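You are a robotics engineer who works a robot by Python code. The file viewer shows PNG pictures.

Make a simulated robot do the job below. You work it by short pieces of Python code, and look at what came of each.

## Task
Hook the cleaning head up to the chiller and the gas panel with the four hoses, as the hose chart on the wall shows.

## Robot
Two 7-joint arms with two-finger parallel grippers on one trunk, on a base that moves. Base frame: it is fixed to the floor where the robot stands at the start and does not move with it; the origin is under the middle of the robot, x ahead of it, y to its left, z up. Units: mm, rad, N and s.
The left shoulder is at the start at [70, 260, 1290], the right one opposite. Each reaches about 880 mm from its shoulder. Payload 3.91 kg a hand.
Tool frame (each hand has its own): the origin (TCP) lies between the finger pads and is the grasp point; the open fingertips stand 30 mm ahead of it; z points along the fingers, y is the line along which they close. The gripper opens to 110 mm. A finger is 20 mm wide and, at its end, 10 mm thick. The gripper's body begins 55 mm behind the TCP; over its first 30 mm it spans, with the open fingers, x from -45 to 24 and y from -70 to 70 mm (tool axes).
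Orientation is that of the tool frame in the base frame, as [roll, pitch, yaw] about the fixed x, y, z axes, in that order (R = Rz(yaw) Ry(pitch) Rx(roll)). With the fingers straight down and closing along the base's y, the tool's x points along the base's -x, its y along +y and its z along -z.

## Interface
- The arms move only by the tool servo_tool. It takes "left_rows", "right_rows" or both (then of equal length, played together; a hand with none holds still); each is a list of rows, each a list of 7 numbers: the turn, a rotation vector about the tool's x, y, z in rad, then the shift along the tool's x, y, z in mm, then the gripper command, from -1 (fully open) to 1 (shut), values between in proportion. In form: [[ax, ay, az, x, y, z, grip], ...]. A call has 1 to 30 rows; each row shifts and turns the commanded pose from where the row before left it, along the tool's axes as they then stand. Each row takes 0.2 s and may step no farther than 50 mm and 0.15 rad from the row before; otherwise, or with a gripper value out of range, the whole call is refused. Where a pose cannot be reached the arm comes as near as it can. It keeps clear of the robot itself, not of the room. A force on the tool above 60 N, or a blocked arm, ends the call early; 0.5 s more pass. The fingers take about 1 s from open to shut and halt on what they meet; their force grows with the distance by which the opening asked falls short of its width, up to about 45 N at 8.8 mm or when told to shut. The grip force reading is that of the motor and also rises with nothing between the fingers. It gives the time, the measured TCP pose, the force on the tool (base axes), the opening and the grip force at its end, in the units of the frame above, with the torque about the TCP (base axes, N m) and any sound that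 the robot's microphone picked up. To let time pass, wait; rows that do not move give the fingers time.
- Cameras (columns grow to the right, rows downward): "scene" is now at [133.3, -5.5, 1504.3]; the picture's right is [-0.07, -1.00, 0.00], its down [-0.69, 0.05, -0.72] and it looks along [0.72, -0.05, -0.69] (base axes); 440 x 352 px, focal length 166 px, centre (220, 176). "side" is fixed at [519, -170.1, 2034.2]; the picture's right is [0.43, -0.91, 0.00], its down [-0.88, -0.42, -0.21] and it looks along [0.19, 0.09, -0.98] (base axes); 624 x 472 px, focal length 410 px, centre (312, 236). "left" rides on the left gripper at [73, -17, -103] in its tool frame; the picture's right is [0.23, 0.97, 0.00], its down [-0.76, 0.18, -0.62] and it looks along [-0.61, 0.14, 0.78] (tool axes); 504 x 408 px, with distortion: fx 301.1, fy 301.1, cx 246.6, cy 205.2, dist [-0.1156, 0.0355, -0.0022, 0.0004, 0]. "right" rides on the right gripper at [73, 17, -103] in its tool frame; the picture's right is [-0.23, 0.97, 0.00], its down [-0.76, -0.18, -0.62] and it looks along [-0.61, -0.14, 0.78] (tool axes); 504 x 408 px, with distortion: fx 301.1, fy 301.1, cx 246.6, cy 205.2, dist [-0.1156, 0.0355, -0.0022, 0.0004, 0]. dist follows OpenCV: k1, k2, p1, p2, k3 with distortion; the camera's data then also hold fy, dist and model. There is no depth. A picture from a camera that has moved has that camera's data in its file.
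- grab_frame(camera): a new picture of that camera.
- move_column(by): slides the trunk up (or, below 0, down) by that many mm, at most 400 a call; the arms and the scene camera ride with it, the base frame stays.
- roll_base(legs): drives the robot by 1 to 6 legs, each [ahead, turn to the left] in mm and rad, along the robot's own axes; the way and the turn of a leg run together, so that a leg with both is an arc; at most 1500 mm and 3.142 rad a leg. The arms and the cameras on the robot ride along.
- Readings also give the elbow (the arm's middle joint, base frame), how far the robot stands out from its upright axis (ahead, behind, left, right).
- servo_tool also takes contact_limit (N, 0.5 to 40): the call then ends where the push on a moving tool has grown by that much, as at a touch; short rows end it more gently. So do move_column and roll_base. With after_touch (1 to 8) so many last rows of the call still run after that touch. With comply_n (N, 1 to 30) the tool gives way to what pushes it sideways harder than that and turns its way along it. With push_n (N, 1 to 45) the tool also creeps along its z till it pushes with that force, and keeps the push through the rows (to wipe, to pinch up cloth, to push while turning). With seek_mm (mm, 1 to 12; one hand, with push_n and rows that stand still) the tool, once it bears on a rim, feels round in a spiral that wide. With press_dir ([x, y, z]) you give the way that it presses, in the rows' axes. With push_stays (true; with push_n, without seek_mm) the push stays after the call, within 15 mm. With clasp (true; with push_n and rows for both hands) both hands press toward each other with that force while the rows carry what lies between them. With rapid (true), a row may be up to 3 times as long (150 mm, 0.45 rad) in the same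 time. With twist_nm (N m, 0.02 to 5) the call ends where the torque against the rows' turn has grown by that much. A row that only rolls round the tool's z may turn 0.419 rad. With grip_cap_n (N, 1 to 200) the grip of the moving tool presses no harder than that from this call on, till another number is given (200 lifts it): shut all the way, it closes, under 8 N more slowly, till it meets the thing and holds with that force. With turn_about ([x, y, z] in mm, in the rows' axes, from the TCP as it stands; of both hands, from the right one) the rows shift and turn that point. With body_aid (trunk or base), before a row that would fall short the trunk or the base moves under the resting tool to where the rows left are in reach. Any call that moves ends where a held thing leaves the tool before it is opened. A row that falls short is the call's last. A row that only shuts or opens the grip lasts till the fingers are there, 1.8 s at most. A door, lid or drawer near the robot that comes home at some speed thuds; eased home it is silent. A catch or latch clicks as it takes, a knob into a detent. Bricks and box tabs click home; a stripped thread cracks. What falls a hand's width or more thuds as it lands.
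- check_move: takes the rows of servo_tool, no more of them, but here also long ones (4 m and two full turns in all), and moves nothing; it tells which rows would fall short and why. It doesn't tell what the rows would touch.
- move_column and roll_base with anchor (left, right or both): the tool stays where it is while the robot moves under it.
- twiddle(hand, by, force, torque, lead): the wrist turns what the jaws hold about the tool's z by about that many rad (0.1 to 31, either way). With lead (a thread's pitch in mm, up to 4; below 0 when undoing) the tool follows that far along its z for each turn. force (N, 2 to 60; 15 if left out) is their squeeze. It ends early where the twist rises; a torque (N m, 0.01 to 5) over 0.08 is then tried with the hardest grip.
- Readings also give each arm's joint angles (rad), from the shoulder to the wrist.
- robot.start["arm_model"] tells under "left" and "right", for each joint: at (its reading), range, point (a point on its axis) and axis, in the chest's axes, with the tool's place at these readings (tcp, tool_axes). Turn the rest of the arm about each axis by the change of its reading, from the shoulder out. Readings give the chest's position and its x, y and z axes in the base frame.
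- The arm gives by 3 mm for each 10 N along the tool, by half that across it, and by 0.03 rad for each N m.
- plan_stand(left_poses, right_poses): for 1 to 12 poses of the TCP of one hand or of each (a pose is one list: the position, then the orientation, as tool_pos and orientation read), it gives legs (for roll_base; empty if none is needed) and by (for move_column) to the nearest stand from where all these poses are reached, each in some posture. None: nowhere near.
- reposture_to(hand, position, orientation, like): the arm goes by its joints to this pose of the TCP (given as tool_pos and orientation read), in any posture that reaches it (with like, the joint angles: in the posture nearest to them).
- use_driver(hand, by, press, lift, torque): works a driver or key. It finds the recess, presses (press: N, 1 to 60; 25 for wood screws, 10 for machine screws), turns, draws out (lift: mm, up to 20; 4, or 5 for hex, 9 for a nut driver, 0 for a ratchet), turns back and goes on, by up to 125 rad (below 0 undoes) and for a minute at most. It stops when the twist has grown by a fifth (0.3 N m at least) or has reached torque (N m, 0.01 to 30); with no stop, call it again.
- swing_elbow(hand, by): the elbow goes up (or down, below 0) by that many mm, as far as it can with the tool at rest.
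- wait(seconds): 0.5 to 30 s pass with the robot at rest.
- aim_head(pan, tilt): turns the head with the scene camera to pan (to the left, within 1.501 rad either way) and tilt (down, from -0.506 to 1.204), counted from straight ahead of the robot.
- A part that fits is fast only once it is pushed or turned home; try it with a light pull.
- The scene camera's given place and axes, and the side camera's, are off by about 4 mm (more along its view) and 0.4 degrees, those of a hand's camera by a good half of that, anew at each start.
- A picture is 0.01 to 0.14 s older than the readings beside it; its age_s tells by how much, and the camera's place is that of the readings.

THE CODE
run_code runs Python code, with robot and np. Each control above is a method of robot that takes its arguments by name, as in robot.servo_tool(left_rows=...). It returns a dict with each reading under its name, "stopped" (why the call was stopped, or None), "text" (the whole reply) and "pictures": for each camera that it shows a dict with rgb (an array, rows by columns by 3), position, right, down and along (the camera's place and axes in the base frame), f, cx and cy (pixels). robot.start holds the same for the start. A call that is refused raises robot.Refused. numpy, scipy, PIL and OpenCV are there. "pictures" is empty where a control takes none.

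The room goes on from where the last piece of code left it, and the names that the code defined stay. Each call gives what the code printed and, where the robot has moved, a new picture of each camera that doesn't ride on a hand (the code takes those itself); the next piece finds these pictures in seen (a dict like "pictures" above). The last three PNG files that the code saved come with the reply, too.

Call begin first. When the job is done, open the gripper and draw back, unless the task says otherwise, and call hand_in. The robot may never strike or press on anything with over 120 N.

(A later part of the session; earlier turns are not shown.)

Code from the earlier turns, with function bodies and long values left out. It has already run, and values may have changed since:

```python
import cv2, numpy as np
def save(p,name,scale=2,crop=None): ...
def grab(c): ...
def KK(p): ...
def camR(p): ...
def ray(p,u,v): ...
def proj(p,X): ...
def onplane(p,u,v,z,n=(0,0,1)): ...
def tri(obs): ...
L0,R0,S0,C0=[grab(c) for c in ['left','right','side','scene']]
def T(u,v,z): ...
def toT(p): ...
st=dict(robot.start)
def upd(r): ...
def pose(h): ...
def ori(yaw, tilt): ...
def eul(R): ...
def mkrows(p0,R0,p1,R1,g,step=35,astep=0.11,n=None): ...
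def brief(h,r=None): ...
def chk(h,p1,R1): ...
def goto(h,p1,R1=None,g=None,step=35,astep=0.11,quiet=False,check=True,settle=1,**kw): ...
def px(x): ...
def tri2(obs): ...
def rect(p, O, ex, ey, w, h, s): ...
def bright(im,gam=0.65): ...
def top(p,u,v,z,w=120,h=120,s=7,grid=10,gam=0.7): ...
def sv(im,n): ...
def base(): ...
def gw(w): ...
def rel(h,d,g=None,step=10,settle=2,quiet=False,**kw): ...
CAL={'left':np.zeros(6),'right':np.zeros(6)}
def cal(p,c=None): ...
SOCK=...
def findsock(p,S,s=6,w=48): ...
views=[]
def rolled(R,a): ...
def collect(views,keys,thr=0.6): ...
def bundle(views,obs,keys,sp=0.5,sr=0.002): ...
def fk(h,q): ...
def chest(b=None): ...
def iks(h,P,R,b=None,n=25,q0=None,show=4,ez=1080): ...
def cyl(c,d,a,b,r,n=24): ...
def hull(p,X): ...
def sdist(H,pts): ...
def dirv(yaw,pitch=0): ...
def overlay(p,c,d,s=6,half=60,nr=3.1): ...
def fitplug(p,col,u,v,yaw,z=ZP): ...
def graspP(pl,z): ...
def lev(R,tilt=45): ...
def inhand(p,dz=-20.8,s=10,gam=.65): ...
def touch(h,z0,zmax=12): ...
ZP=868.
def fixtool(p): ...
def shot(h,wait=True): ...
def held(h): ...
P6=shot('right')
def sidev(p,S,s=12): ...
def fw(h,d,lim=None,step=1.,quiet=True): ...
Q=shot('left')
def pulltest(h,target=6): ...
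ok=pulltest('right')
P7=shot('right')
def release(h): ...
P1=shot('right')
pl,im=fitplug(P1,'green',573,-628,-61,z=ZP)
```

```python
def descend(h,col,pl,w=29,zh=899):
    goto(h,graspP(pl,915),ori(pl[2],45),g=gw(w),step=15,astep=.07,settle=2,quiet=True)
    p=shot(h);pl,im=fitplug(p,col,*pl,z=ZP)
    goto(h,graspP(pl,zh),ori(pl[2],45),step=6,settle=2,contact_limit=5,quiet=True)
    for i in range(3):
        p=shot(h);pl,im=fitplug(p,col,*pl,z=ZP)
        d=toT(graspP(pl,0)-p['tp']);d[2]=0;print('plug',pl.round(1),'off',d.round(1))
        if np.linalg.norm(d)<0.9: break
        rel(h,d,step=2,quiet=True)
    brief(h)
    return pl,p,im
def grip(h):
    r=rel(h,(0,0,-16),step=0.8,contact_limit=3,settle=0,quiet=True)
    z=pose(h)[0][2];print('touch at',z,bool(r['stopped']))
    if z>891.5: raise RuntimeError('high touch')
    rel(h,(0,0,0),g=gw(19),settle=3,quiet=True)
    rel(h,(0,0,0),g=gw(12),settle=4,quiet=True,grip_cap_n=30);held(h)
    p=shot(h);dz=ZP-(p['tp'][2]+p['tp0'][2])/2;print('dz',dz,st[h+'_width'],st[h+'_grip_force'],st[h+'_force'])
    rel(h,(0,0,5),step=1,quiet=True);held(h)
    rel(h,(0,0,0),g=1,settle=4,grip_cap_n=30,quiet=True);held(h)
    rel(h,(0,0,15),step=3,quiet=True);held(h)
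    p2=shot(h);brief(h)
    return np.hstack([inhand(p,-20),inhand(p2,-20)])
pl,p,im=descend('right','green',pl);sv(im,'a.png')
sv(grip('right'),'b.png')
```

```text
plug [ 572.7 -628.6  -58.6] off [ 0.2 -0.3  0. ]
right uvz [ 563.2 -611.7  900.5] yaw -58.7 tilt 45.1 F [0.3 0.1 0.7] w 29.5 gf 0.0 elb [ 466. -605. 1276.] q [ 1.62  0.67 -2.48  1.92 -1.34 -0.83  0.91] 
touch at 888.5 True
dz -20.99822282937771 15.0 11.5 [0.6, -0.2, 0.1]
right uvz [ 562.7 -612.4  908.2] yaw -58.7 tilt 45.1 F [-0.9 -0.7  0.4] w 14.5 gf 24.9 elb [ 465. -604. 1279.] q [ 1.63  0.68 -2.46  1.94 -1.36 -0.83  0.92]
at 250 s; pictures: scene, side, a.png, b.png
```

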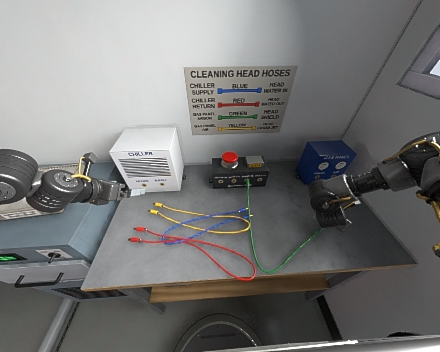

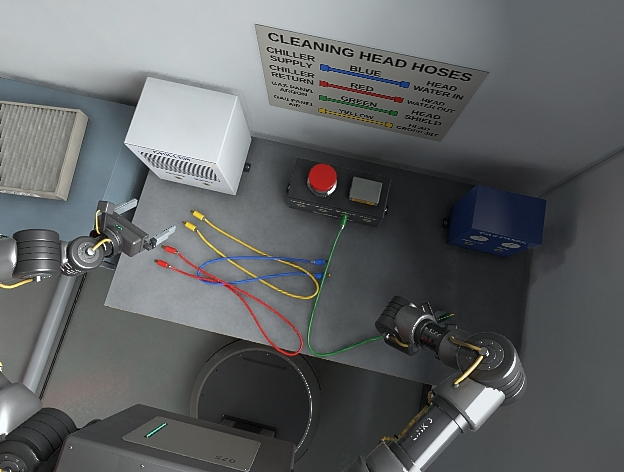

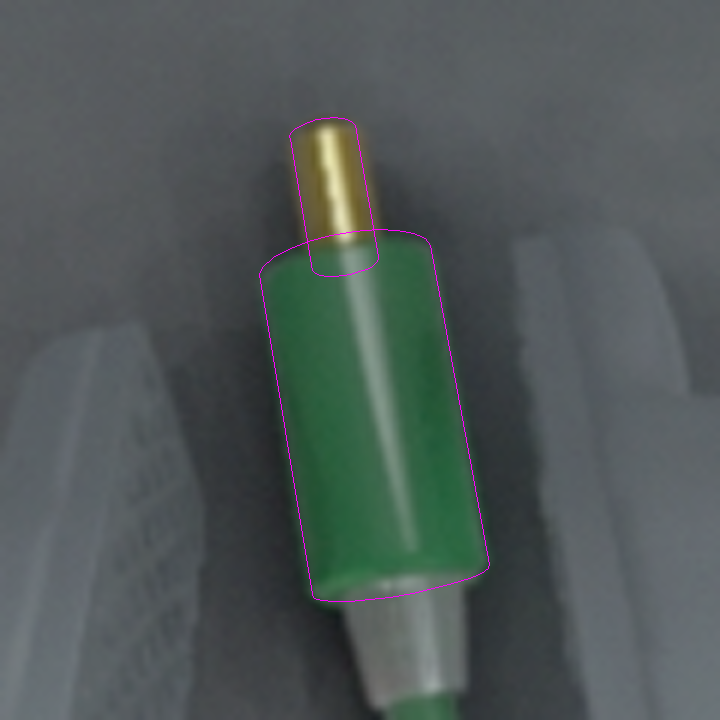

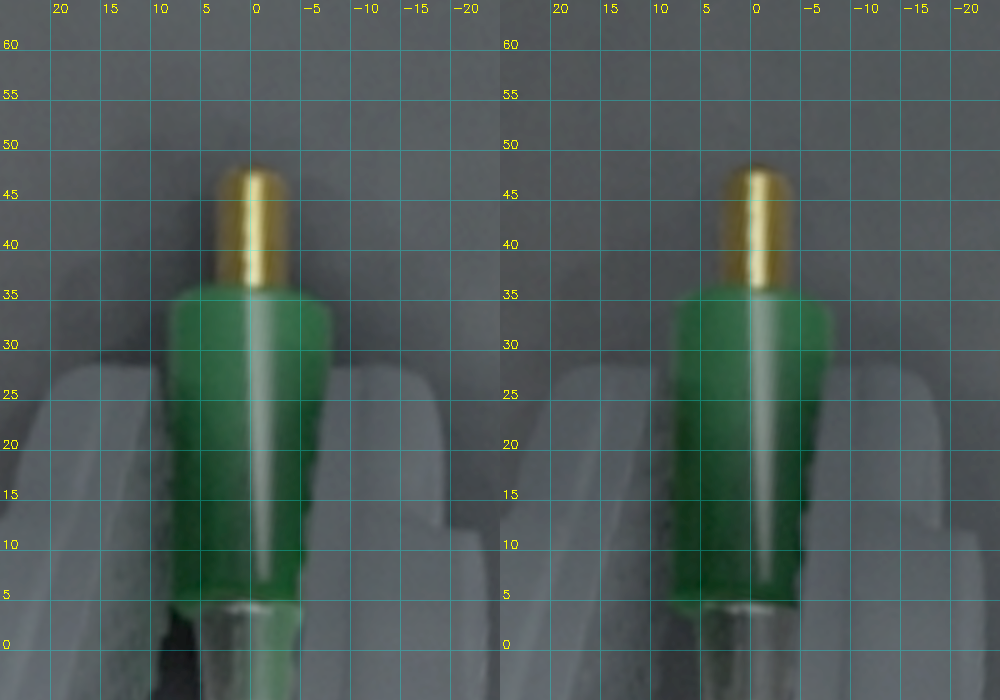

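```python
for i in range(3):
    upd(robot.wait(seconds=1));print(st['right_width'],st['right_grip_force'])
rel('right',(0,0,22),step=4,quiet=True);held('right')
goto('right',T(640,-640,935),ori(-25,45),step=10,astep=.05);held('right')
goto('right',T(720,-654.4,934.5),ori(0,45),step=10,astep=.05,settle=2);held('right')
P5=shot('right');sv(inhand(P5,-20),'a.png');save(P5,'b.png')
```

```text
14.5 25.0
14.4 25.2
14.4 25.2
right uvz [ 639.3 -639.1  933.8] yaw -24.9 tilt 44.5 F [ 0.4  0.3 -0.6] w 14.5 gf 25.9 elb [ 337. -719. 1270.] q [ 1.57  1.16 -2.19  1.84 -0.47 -0.81 -0.74] 
   > right joints allow a turn about the tool's z of: [4.014, -2.269]
right uvz [ 719.5 -654.9  935.4] yaw -0.2 tilt 45.1 F [0.2 0.6 0.3] w 14.5 gf 25.5 elb [ 348. -713. 1260.] q [ 1.53  1.11 -2.16  1.49 -0.2  -0.26 -1.27] 
   > right joints allow a turn about the tool's z of: [4.538, -1.745]
at 260 s; pictures: scene, side, a.png, b.png
```

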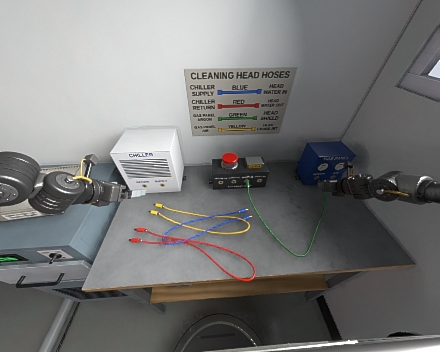

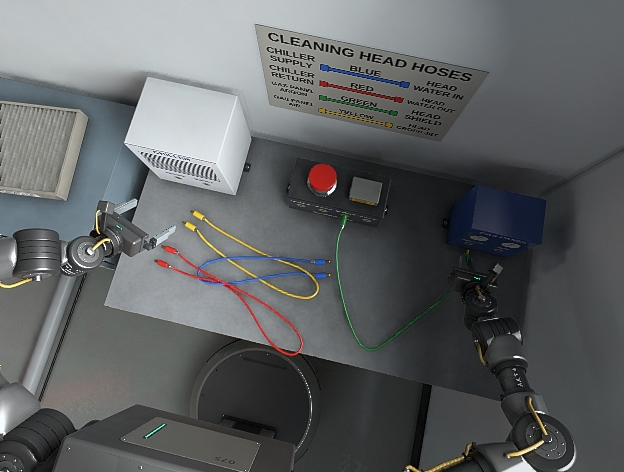

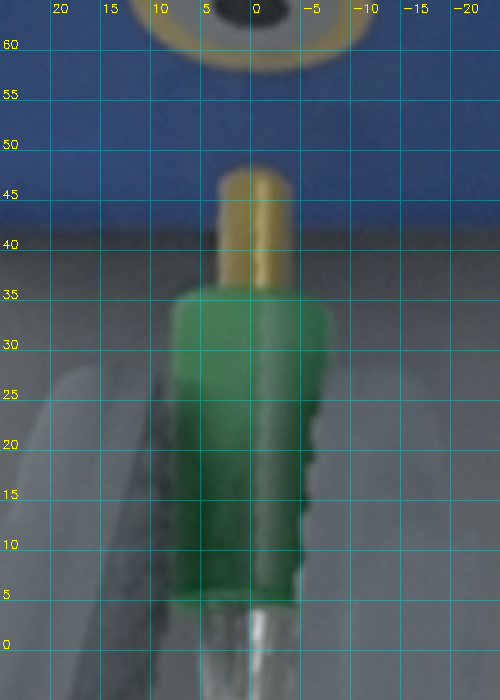

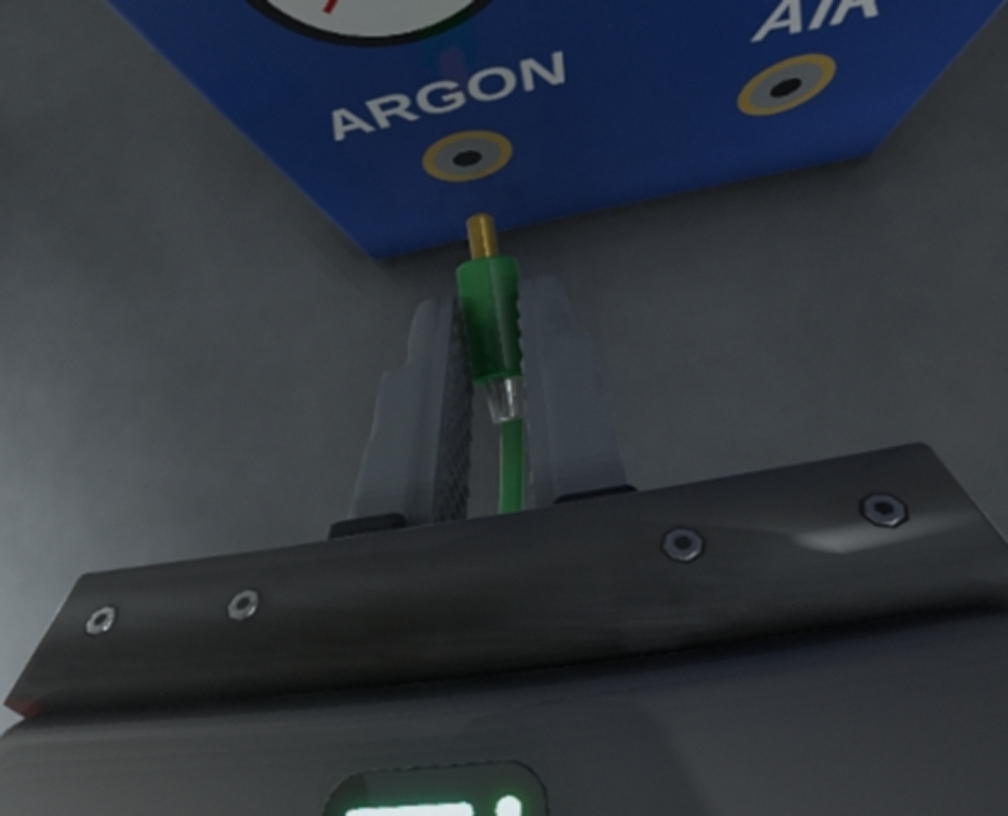

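```python
def sockrel(p,key):
    X,m,_=findsock(p,SOCK[key]);f,l,up=lev(p['tR']);d=X-p['tp'];return np.array([d@f,d@l,d@up]),m
print(sockrel(P5,'argon'),toT(P5['tp']),toT(P5['tp0']))
print('first plug before entry',sockrel(P6,'shield'),toT(P6['tp']))
rel('right',(11,0,0),step=3,quiet=True)
p=shot('right');print(sockrel(p,'argon'),toT(p['tp']),toT(p['tp0']));a=inhand(p,-20)
fw('right',10,lim=4,step=.8)
p=shot('right');print(toT(p['tp']),toT(p['tp0']));sv(np.hstack([a,inhand(p,-20)]),'a.png')
```

```text
(array([ 65.769,   0.096, -21.909]), 0.7120880484580994) [ 720.237 -653.589  934.384] [ 719.414 -654.851  935.3  ]
first plug before entry (array([ 51.032,   0.09 , -18.103]), 0.7494165301322937) [ 734.821 -297.98   933.04 ]
(array([ 55.349,   1.512, -22.904]), 0.6839287281036377) [ 730.627 -656.243  932.198] [ 730.98  -656.717  933.3  ]
uvz [ 738.3 -654.9  934.7] F [-0.5  0.9 -0.1] [-1.   1.6 -1.2] Tq [0.03 0.03 0.02] w 14.5  []
[ 740.525 -654.64   934.251] [ 738.3   -655.014  934.7  ]
at 266 s; pictures: scene, side, a.png
```

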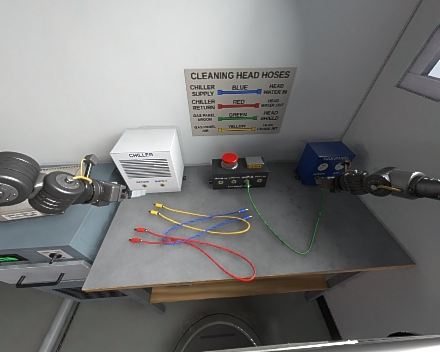

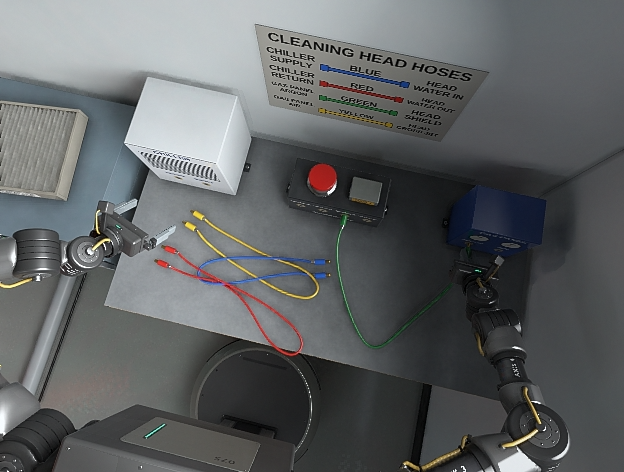

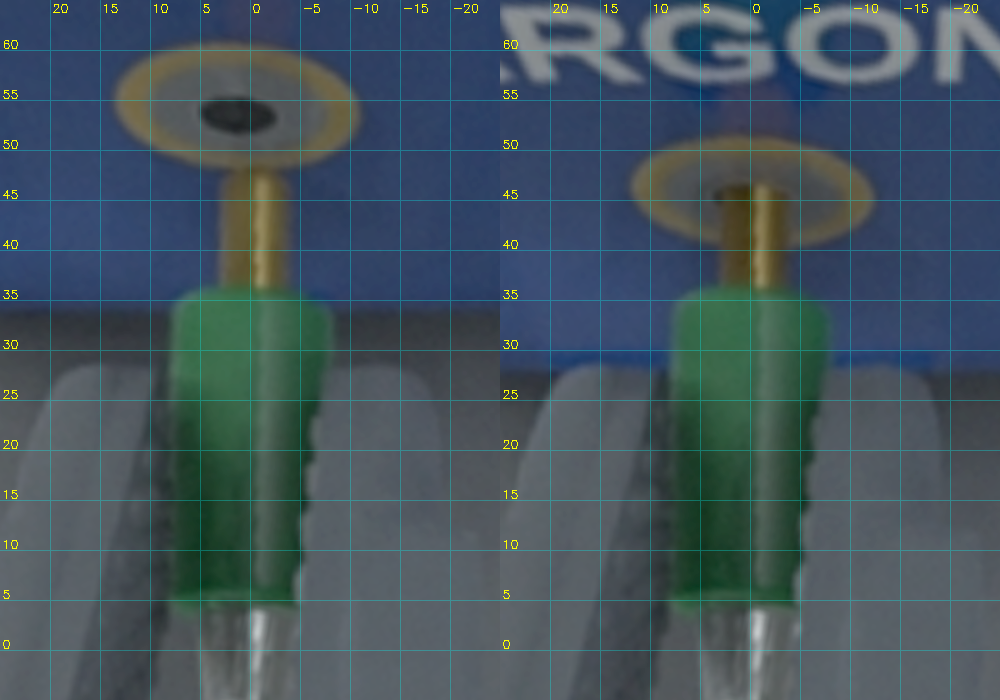

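```python
def heard(*rs): return [l for r in rs for l in r['text'].split('\n') if l.startswith('heard')]
def push(h,fmax=27,n=22):
    hard=False
    for i in range(n):
        F=toT(st[h+'_force'])
        if not hard and F[0]<-9: rel(h,(0,0,0),g=1,settle=2,grip_cap_n=45,quiet=True);hard=True
        dv=np.clip(F[1]*.12,-.5,.5) if abs(F[1])>1.2 else 0;dz=np.clip(F[2]*.12,-.5,.5) if abs(F[2])>1.5 else 0
        r=rel(h,(1.5,dv,dz),step=.5,quiet=True);r2=upd(robot.wait(seconds=.5));s=heard(r,r2)
        print(toT(pose(h)[0]).round(1),toT(st[h+'_force']).round(1),st[h+'_width'],s,r['stopped'] or '')
        held(h)
        if s: return True
        if toT(st[h+'_force'])[0]<-fmax: return False
    return False
def pulltest(h,target=5):
    F=toT(st[h+'_force']);rel(h,(min(0,F[0]*.35),0,0),step=.7,quiet=True)
    for i in range(10):
        rel(h,(-1.2,0,0),step=.6,quiet=True);upd(robot.wait(seconds=.5));F=toT(st[h+'_force'])
        if F[0]>target: print('holds',F.round(1),toT(pose(h)[0]).round(1));return True
    print('no hold',F);return False
def seat(h):
    if not push(h): 
        sv(inhand(shot(h),-20),'a.png');print('NO SNAP');return False
    fw(h,1.,step=.5);a=inhand(shot(h),-20);ok=pulltest(h);sv(np.hstack([a,inhand(shot(h),-20)]),'a.png')
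    if ok: release(h);save(shot(h),'b.png')
    return ok
seat('right')
```

```text
[ 740.  -654.1  936.1] [-2.1  2.9 -0.8] 14.4 [] 
[ 741.1 -654.7  934.4] [-4.1 -0.1  1. ] 14.4 [] 
[ 742.5 -654.4  936. ] [-5.8  1.5  0.5] 14.4 [] 
[ 743.2 -654.   935. ] [-4.1  1.3  0.8] 14.4 [] 
[ 743.6 -654.   935.1] [-7.3  0.8  0.4] 14.4 [] 
[ 745.2 -654.5  936.1] [-8.8  1.7  0.4] 14.4 [] 
[ 745.3 -654.5  936.1] [-9.6  1.8  1.6] 14.4 [] 
[ 746.3 -654.9  935.7] [-12.4   0.4  -0.4] 14.1 [] 
[ 746.8 -655.1  935.7] [-14.1   1.9   1. ] 14.1 [] 
[ 750.6 -655.   936.1] [-11.7   0.1  -0.9] 14.1 ['heard: snap'] 
uvz [ 751.8 -654.   935.8] F [-12.4  -0.2  -0.2] [-12.4   0.1  -0.3] Tq [ 0.    0.25 -0.02] w 14.1  []
holds [ 6.9 -3.1 -1.6] [ 750.4 -654.7  935. ]
right uvz [ 749.7 -654.1  935.6] yaw -0.5 tilt 45.4 F [ 0.6  0.2 -0.5] w 30.1 gf 0.0 elb [ 370. -694. 1257.] q [ 1.5   1.04 -2.13  1.38 -0.21 -0.21 -1.25] 
   > right joints allow a turn about the tool's z of: [6.283, -1.92]
right uvz [ 711.6 -653.8  989. ] yaw -0.5 tilt 45.4 F [-0.4  0.3  0. ] w 30.1 gf 0.1 elb [ 325. -726. 1285.] q [ 1.64  1.19 -2.1   1.6  -0.35 -0.28 -1.27] 
   > right joints allow a turn about the tool's z of: [4.363, -1.745]
at 301 s; pictures: scene, side, a.png, b.png
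```

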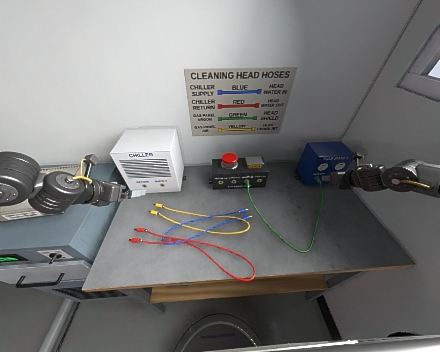

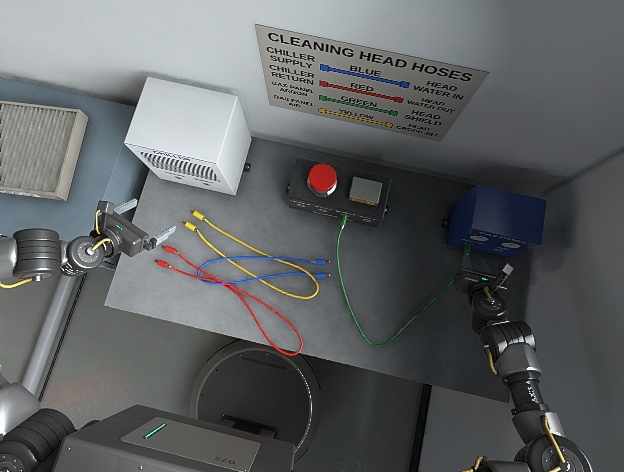

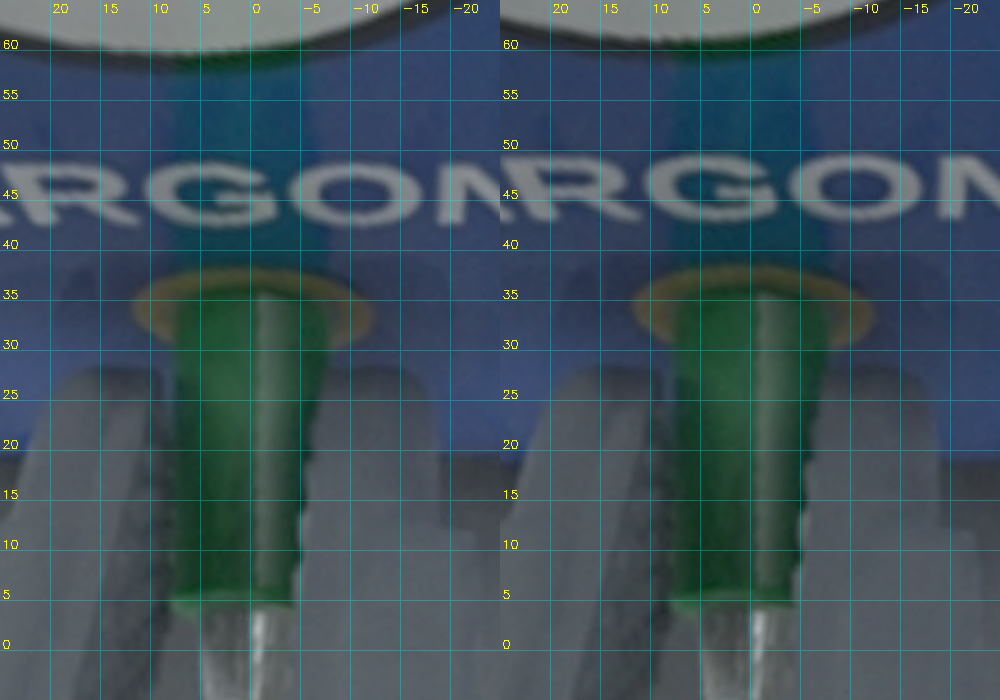

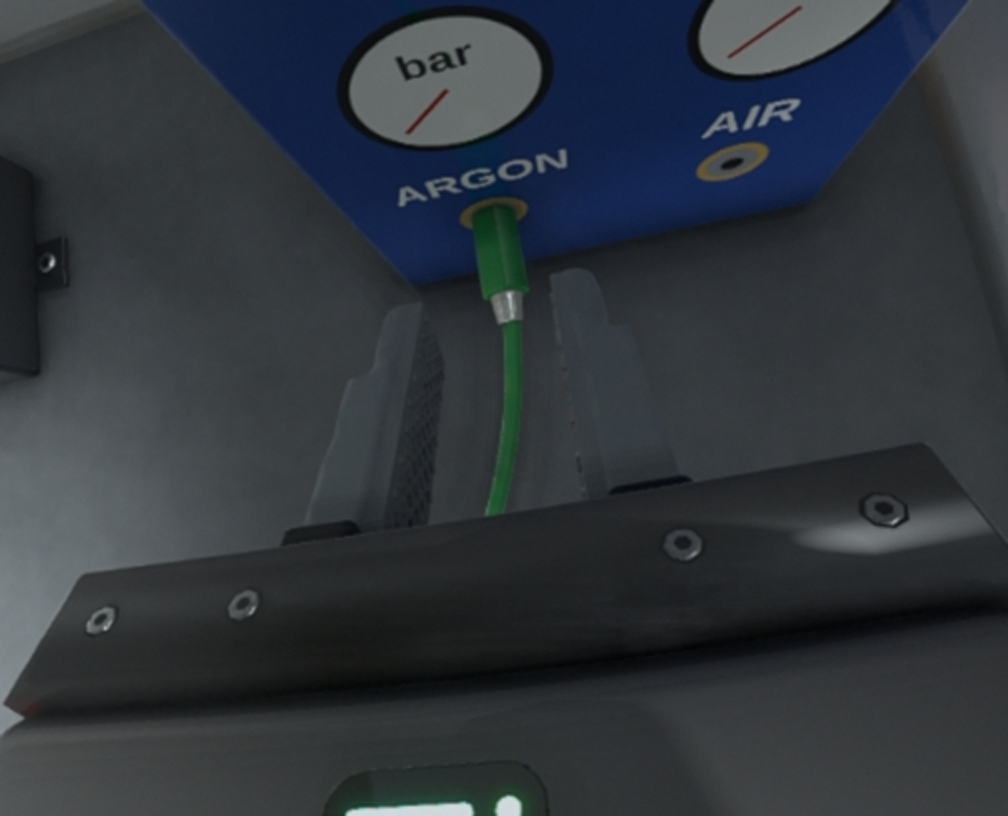

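```python
print('filter',toT(tri([(S0,176/2,232/2),(C0,221/3,527/3)])[0]),toT(tri([(S0,158/2,219/2),(C0,205/3,511/3)])[0]))
goto('right',T(660,-540,1040),ori(0,45))
lv=[]
for P,R in [((690,150,990),ori(0,70)),((690,70,1000),ori(20,75)),((690,200,1000),ori(-25,75)),((715,150,945),ori(0,48)),((690,-130,990),ori(-25,70)),((715,-170,945),ori(0,48))]:
    try: goto('left',T(*P),R)
    except RuntimeError as e: print(e);continue
    lv.append(shot('left'))
keys=['win','wout','shield','cj','argon','air','supply','ret']
n0=len(views);views+=lv
obs=collect(views[:n0],keys[:6])+[(i+n0,k,uv) for i,k,uv in collect(lv,['win','wout','supply','ret'],.55)]
print([(i,k) for i,k,_ in obs if i>=n0])
x=bundle(views,obs,keys,0.5,0.0015)
save(lv[0],'a.png')
```

```text
filter [905.872 504.142 931.821] [904.202 507.42  969.979]
right uvz [ 659.6 -540.8 1039.3] yaw 0.2 tilt 44.9 F [ 0.1  0.2 -0.7] w 30.1 gf 0.1 elb [ 329. -723. 1311.] q [ 1.74  1.18 -2.05  2.03 -0.62 -0.61 -0.98] 
   > right joints allow a turn about the tool's z of: [4.014, -2.094]
left uvz [690.1 150.1 988.8] yaw -0.1 tilt 70.0 F [ 0.1 -0.  -0.7] w 109.9 gf 0.0 elb [ 414.  393. 1175.] q [ 1.18  0.82 -2.06  1.98  0.9  -1.06 -2.05] 
   > left joints allow a turn about the tool's z of: [1.222, -6.109]
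left hand would fall short: row 3, 4 (row 3: joint 5, 7 at its end (1 is at the shoulder); short by 19.0 mm and 0.087 rad; another posture of the arm reaches the last pose; with body_aid the robot looks for a place from which the rows are in reach)
left uvz [ 689.8  201.  1002.5] yaw -24.9 tilt 75.2 F [-0.2  0.4 -0.7] w 109.9 gf 0.1 elb [ 353.  456. 1221.] q [ 1.28  1.07 -2.13  1.86  0.59 -0.32 -1.84] 
   > left joints allow a turn about the tool's z of: [1.222, -4.887]
left uvz [715.  149.8 942.4] yaw -0.3 tilt 48.1 F [ 0.8 -0.4  0.3] w 109.9 gf 0.1 elb [ 453.  374. 1236.] q [ 1.43  0.75 -1.97  1.82 -0.48 -0.89 -0.89] 
   > left joints allow a turn about the tool's z of: [2.443, -6.283]
left uvz [ 690.3 -129.9  990.8] yaw -24.7 tilt 70.1 F [ 0.4 -0.3  0.3] w 109.9 gf 0.0 elb [ 522.  204. 1218.] q [ 1.42  0.24 -2.24  1.8   0.47 -1.09 -1.53] 
   > left joints allow a turn about the tool's z of: [2.094, -4.887]
left uvz [ 714.8 -168.8  946.4] yaw -0.1 tilt 47.7 F [-1.5  1.   0.4] w 109.9 gf 0.1 elb [ 469.  114. 1073.] q [ 0.92  0.02 -1.2   1.41 -0.57 -1.4  -1.38] 
   > left joints allow a turn about the tool's z of: [3.316, -3.491]
[(10, 'supply'), (10, 'ret'), (11, 'supply'), (11, 'ret'), (12, 'supply'), (12, 'ret'), (13, 'win'), (13, 'wout'), (14, 'win'), (14, 'wout')]
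rms px 0.08365208260757133
left [ 0.948  0.698  0.053 -0.001 -0.     0.001] [0.834 0.855 0.936 0.003 0.003 0.002]
right [ 0.999  0.49  -1.028  0.    -0.002  0.001] [0.693 0.757 0.773 0.002 0.002 0.002]
win [ 785.9 -171.8  914.2] [0.8 0.7 0.8]
wout [ 786.1 -235.6  913.7] [0.7 0.7 0.7]
shield [ 786.  -299.3  913.9] [0.7 0.7 0.7]
cj [ 785.7 -363.1  914.2] [0.8 0.7 0.9]
argon [ 786.2 -654.7  913.2] [1.2 0.8 1.4]
air [ 786.3 -738.8  913.1] [2.1 1.  2.7]
supply [784.8 111.2 915.9] [1.5 1.1 1.9]
ret [784.8 193.7 916. ] [1.2 0.9 1.5]
view errs [0.255 0.318 0.226 0.001 0.001 0.   ]
at 314 s; pictures: scene, side, a.png
```

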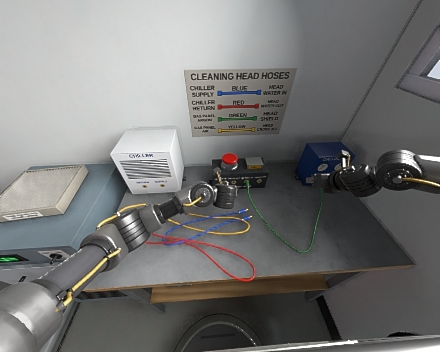

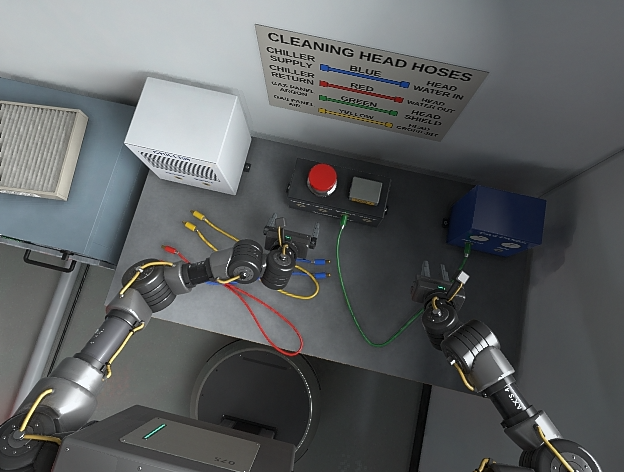

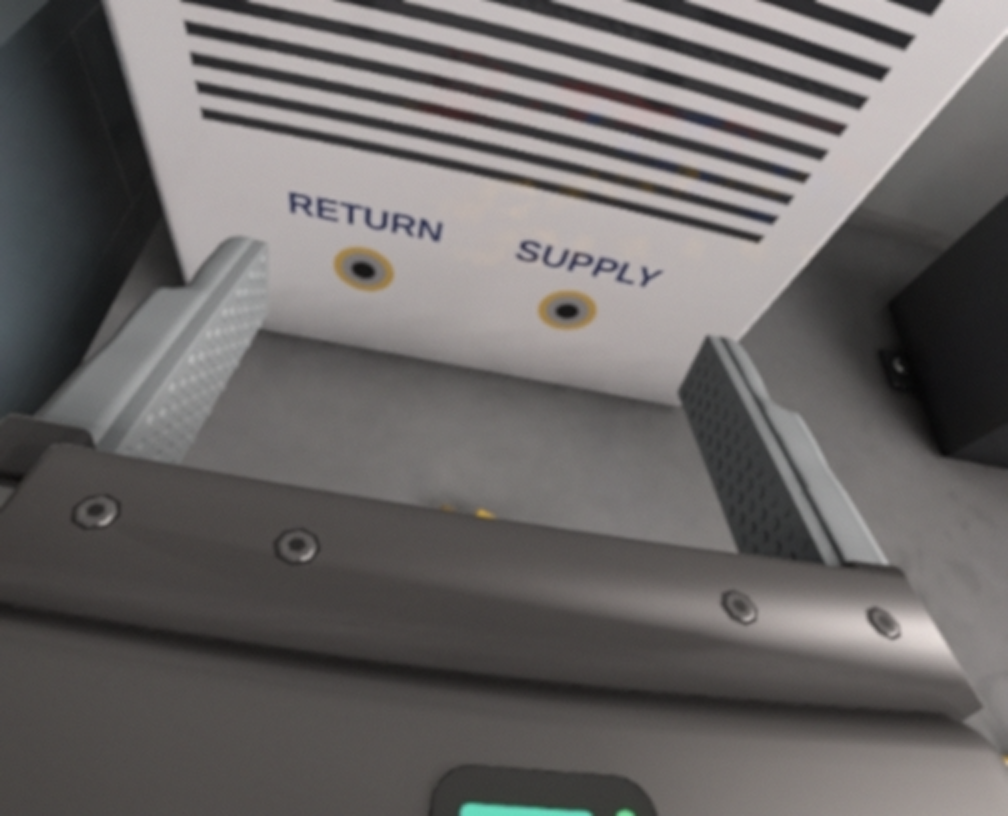

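```python
CAL['left']=x[:6].copy()
SOCK['supply']=[785.9,111.1,914.3];SOCK['ret']=[785.9,193.7,914.3]
goto('left',T(660,-180,970),ori(-30,45),g=gw(34))
r=upd(robot.swing_elbow(hand='left',by=120));brief('left',r)
goto('left',T(643,-238,935),ori(-75,45),astep=.07,settle=2)
P1=shot('left');pl,im=fitplug(P1,'blue',648,-259,-75,z=ZP);print(pl);sv(im,'a.png');save(P1,'b.png')
```

```text
left uvz [ 661.6 -180.5  969.2] yaw -29.8 tilt 44.9 F [0.1 0.3 0.6] w 34.4 gf 0.0 elb [ 450.  147. 1044.] q [ 0.82  0.09 -0.94  1.66 -1.02 -1.17 -1.53] 
   > left joints allow a turn about the tool's z of: [2.793, -2.443]
left uvz [ 661.9 -180.5  968.9] yaw -30.0 tilt 45.2 F [ 0.5 -0.4  0.4] w 34.4 gf 0.0 elb [ 516.  168. 1158.] q [ 1.21  0.16 -1.5   1.68 -0.92 -0.93 -1.03] 
left uvz [ 641.5 -239.1  935.1] yaw -74.8 tilt 44.6 F [-1.1 -0.5 -0.1] w 34.4 gf 0.0 elb [ 519.  163. 1168.] q [ 1.25  0.15 -1.64  1.43 -0.61 -0.19 -1.81] 
   > left joints allow a turn about the tool's z of: [1.745, -5.411]
[ 646.763 -258.525  -74.554]
at 320 s; pictures: scene, side, a.png, b.png
```

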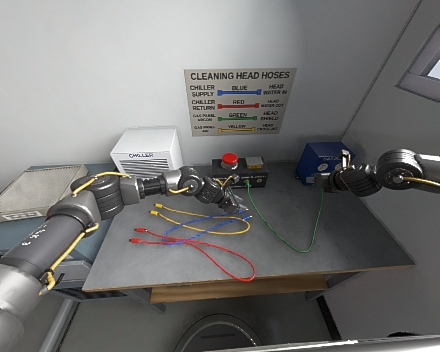

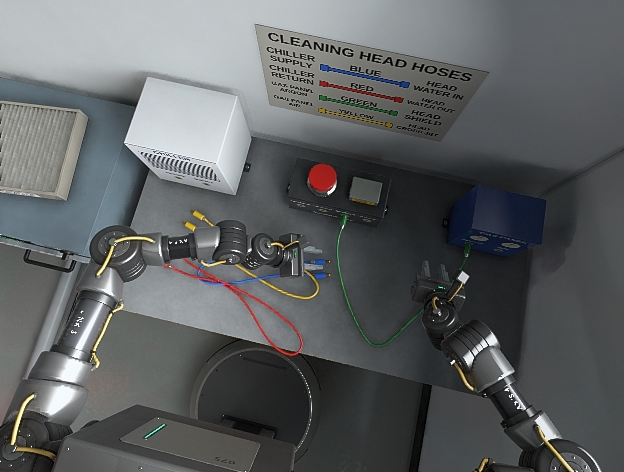

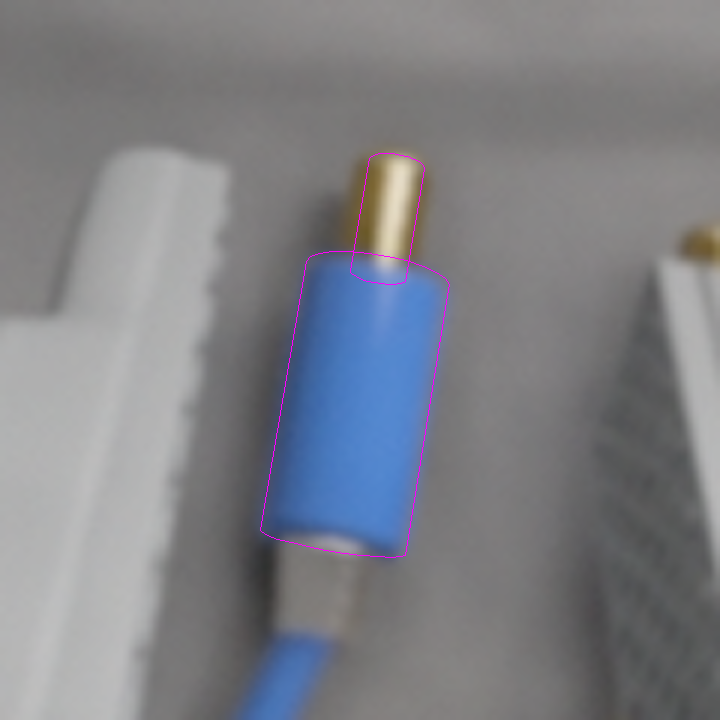

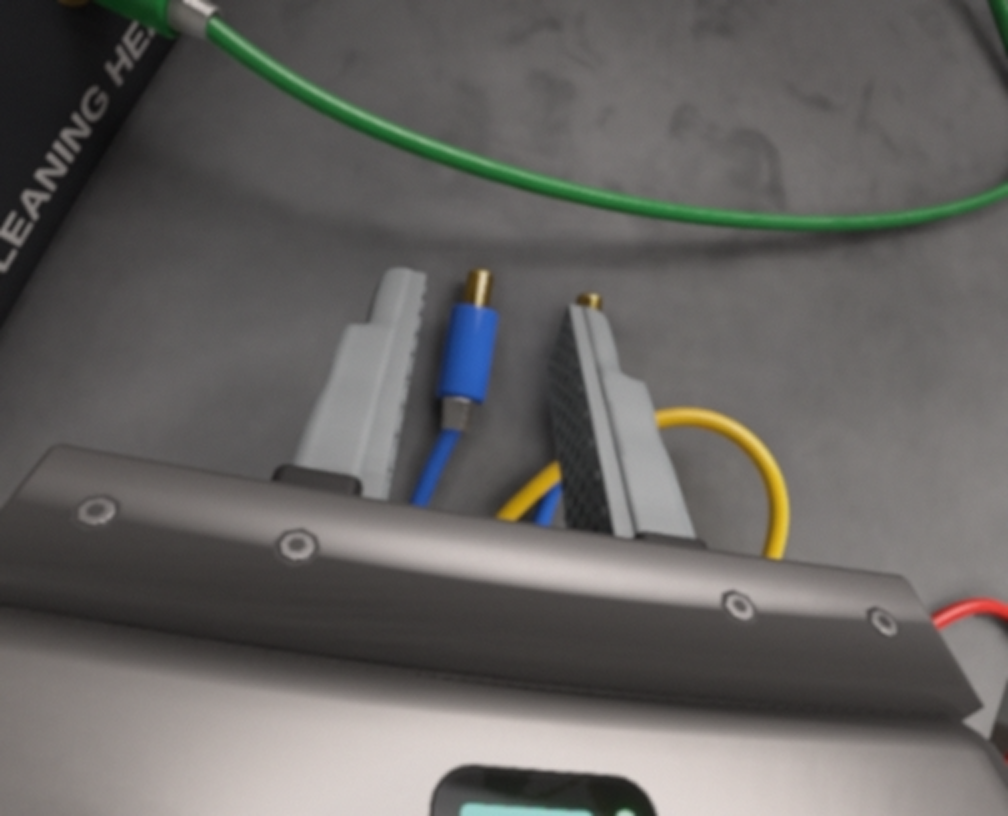

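```python
OFF=18.
pl,p,im=descend('left','blue',pl,w=27);sv(im,'a.png')
sv(grip('left'),'b.png')
```

```text
plug [ 646.3 -257.9  -74.8] off [0.5 0.6 0. ]
left uvz [ 640.6 -241.2  900.3] yaw -74.6 tilt 44.7 F [ 0.2 -0.5 -0.9] w 27.3 gf 0.1 elb [ 509.  151. 1145.] q [ 1.19  0.12 -1.67  1.35 -0.55 -0.17 -1.88] 
touch at 889.0 True
dz -20.466658876017163 14.7 12.3 [-0.1, -0.2, 0.2]
left uvz [ 642.2 -241.9  908.4] yaw -74.7 tilt 44.6 F [-0.5 -0.3  0. ] w 14.5 gf 26.3 elb [ 512.  157. 1150.] q [ 1.21  0.13 -1.66  1.37 -0.57 -0.18 -1.86]
at 335 s; pictures: scene, side, a.png, b.png
```

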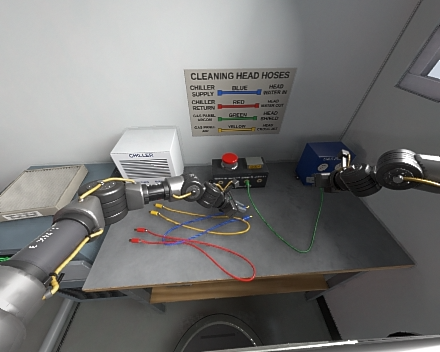

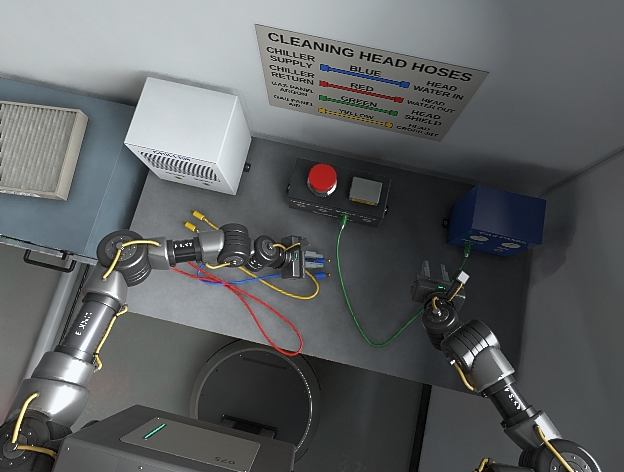

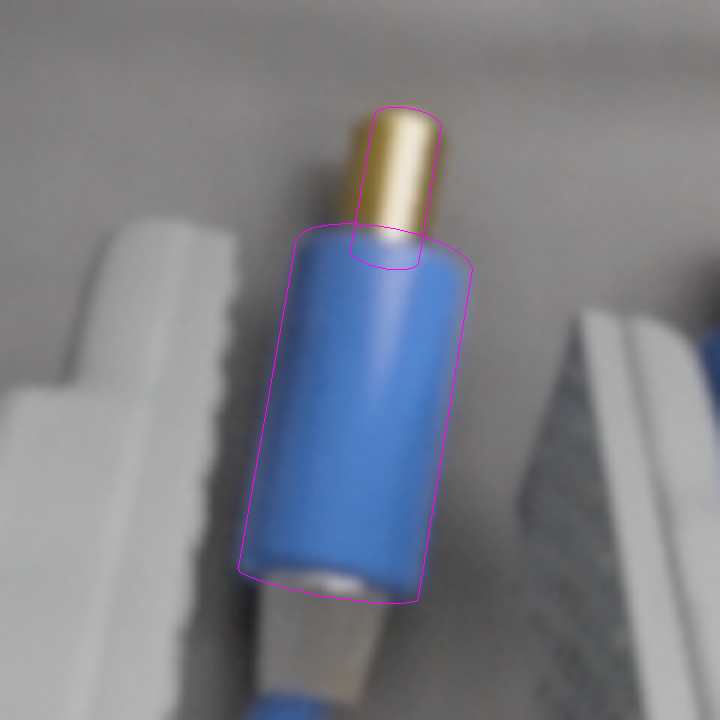

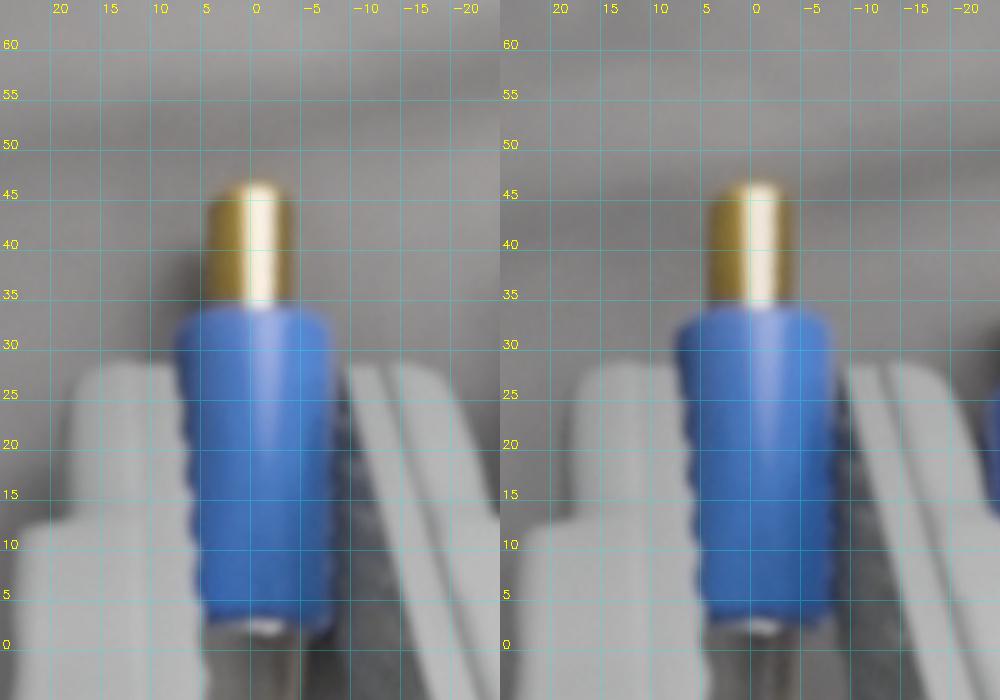

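```python
h='left'
rel(h,(0,0,60),step=6,quiet=True);held(h)
goto(h,T(700,-140,1000),ori(-50,45),step=12,astep=.05);held(h)
goto(h,T(718,0,1000),ori(-18,45),step=12,astep=.05);held(h)
goto(h,T(720,111,960),ori(0,45),step=12,astep=.05);held(h)
goto(h,T(724,111.1,934.7),ori(0,45),step=6,astep=.05,settle=2);held(h)
p=shot(h);print(sockrel(p,'supply'),toT(p['tp']),toT(p['tp0']));sv(inhand(p,-20),'a.png');save(p,'b.png')
```

```text
left uvz [ 700.4 -138.8 1001. ] yaw -50.3 tilt 45.1 F [ 0.7 -0.4  0. ] w 14.5 gf 25.8 elb [ 514.  237. 1202.] q [ 1.32  0.35 -1.53  1.64 -0.73 -0.45 -1.45] 
   > left joints allow a turn about the tool's z of: [2.094, -5.061]
left uvz [716.7  -0.5 999.1] yaw -17.9 tilt 44.9 F [ 0.2 -0.6  0.2] w 14.5 gf 26.0 elb [ 490.  302. 1203.] q [ 1.3   0.53 -1.48  1.81 -0.94 -0.82 -0.95] 
   > left joints allow a turn about the tool's z of: [2.443, -5.76]
left uvz [720.4 110.7 959.1] yaw -0.0 tilt 45.0 F [ 0.8 -0.4 -0.5] w 14.5 gf 26.0 elb [ 455.  352. 1184.] q [ 1.21  0.69 -1.5   1.79 -0.87 -0.94 -0.86] 
   > left joints allow a turn about the tool's z of: [2.618, -6.283]
left uvz [724.3 110.6 934.9] yaw -0.0 tilt 45.0 F [ 0.9 -0.1 -0.2] w 14.5 gf 25.8 elb [ 452.  351. 1177.] q [ 1.18  0.68 -1.53  1.74 -0.74 -0.93 -0.97] 
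   > left joints allow a turn about the tool's z of: [2.618, -6.283]
(array([ 60.243,  -0.441, -19.585]), 0.9183412790298462) [725.639 109.843 934.327] [724.164 110.558 934.9  ]
at 348 s; pictures: scene, side, a.png, b.png
```

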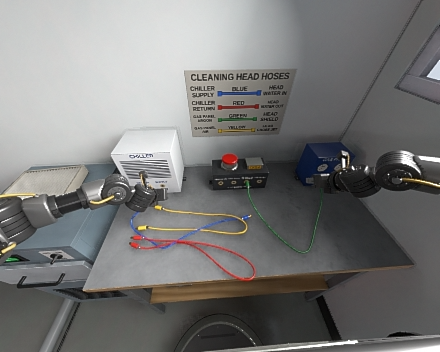

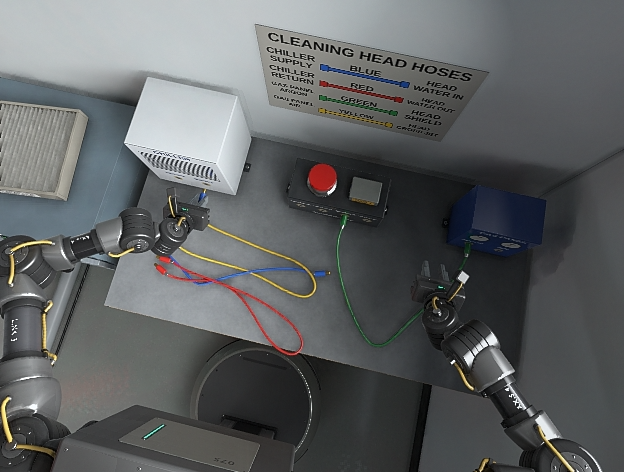

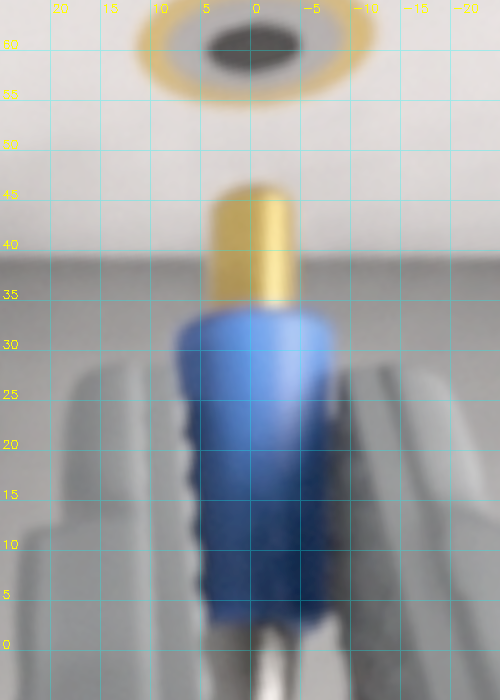

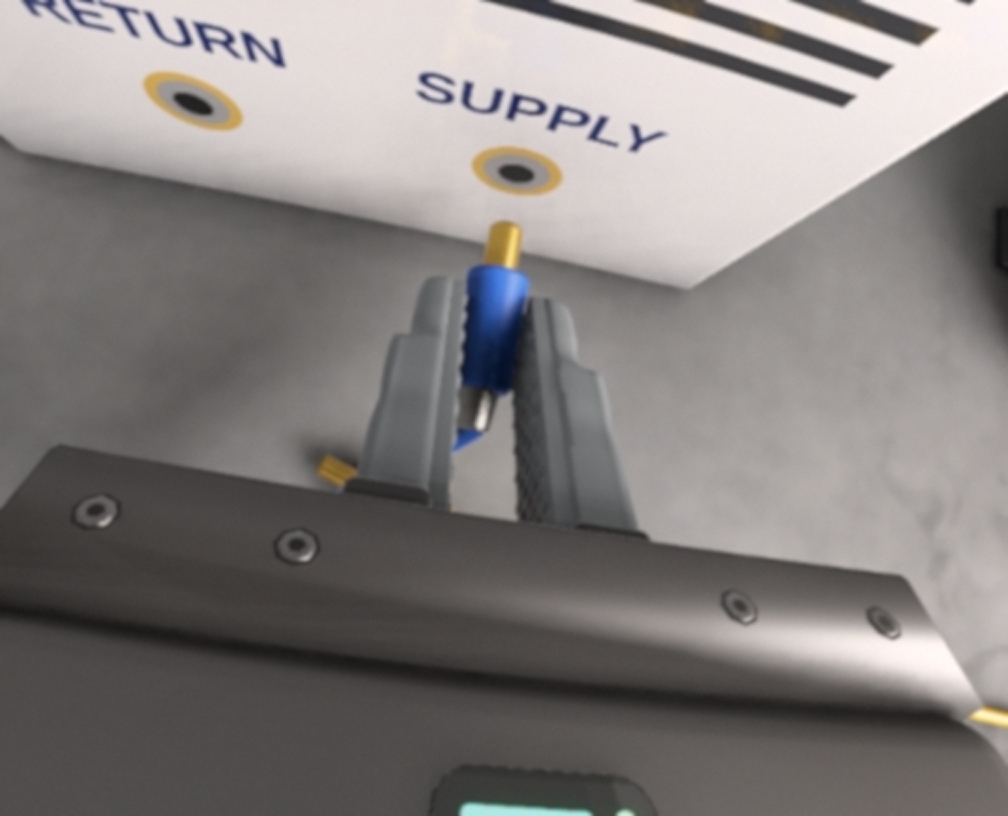

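```python
def approach(h,key,tip,lat=0.,zt=934.7):
    p=shot(h);s,m=sockrel(p,key);z=(p['tp'][2]+p['tp0'][2])/2;print(s.round(1),m,z)
    rel(h,(s[0]-tip-4.5,s[1]-lat,zt-z),step=2,quiet=True)
    for i in range(2):
        p=shot(h);s,m=sockrel(p,key);z=(p['tp'][2]+p['tp0'][2])/2;print(s.round(1),m,z)
        if m<.5: break
        if abs(s[1]-lat)<.6 and abs(zt-z)<.8: break
        rel(h,(0,(s[1]-lat)*.9,(zt-z)*.7),step=1,quiet=True)
    a=inhand(p,-20)
    fw(h,7.5,lim=4,step=.8);p=shot(h);print(toT(p['tp']),toT(p['tp0']));sv(np.hstack([a,inhand(p,-20)]),'a.png')
approach('left','supply',46)
```

```text
[ 60.2  -0.4 -19.6] 0.9187053442001343 934.6141100687494
[ 50.2   0.4 -19.7] 0.8100709319114685 934.6997607859851
uvz [740.6 110.5 934.8] F [ 0.4 -0.1 -0.5] [ 0.8 -0.5 -0.5] Tq [ 0.01 -0.05 -0.01] w 14.5  []
[741.599 109.52  934.619] [740.619 110.508 934.7  ]
at 357 s; pictures: scene, side, a.png
```

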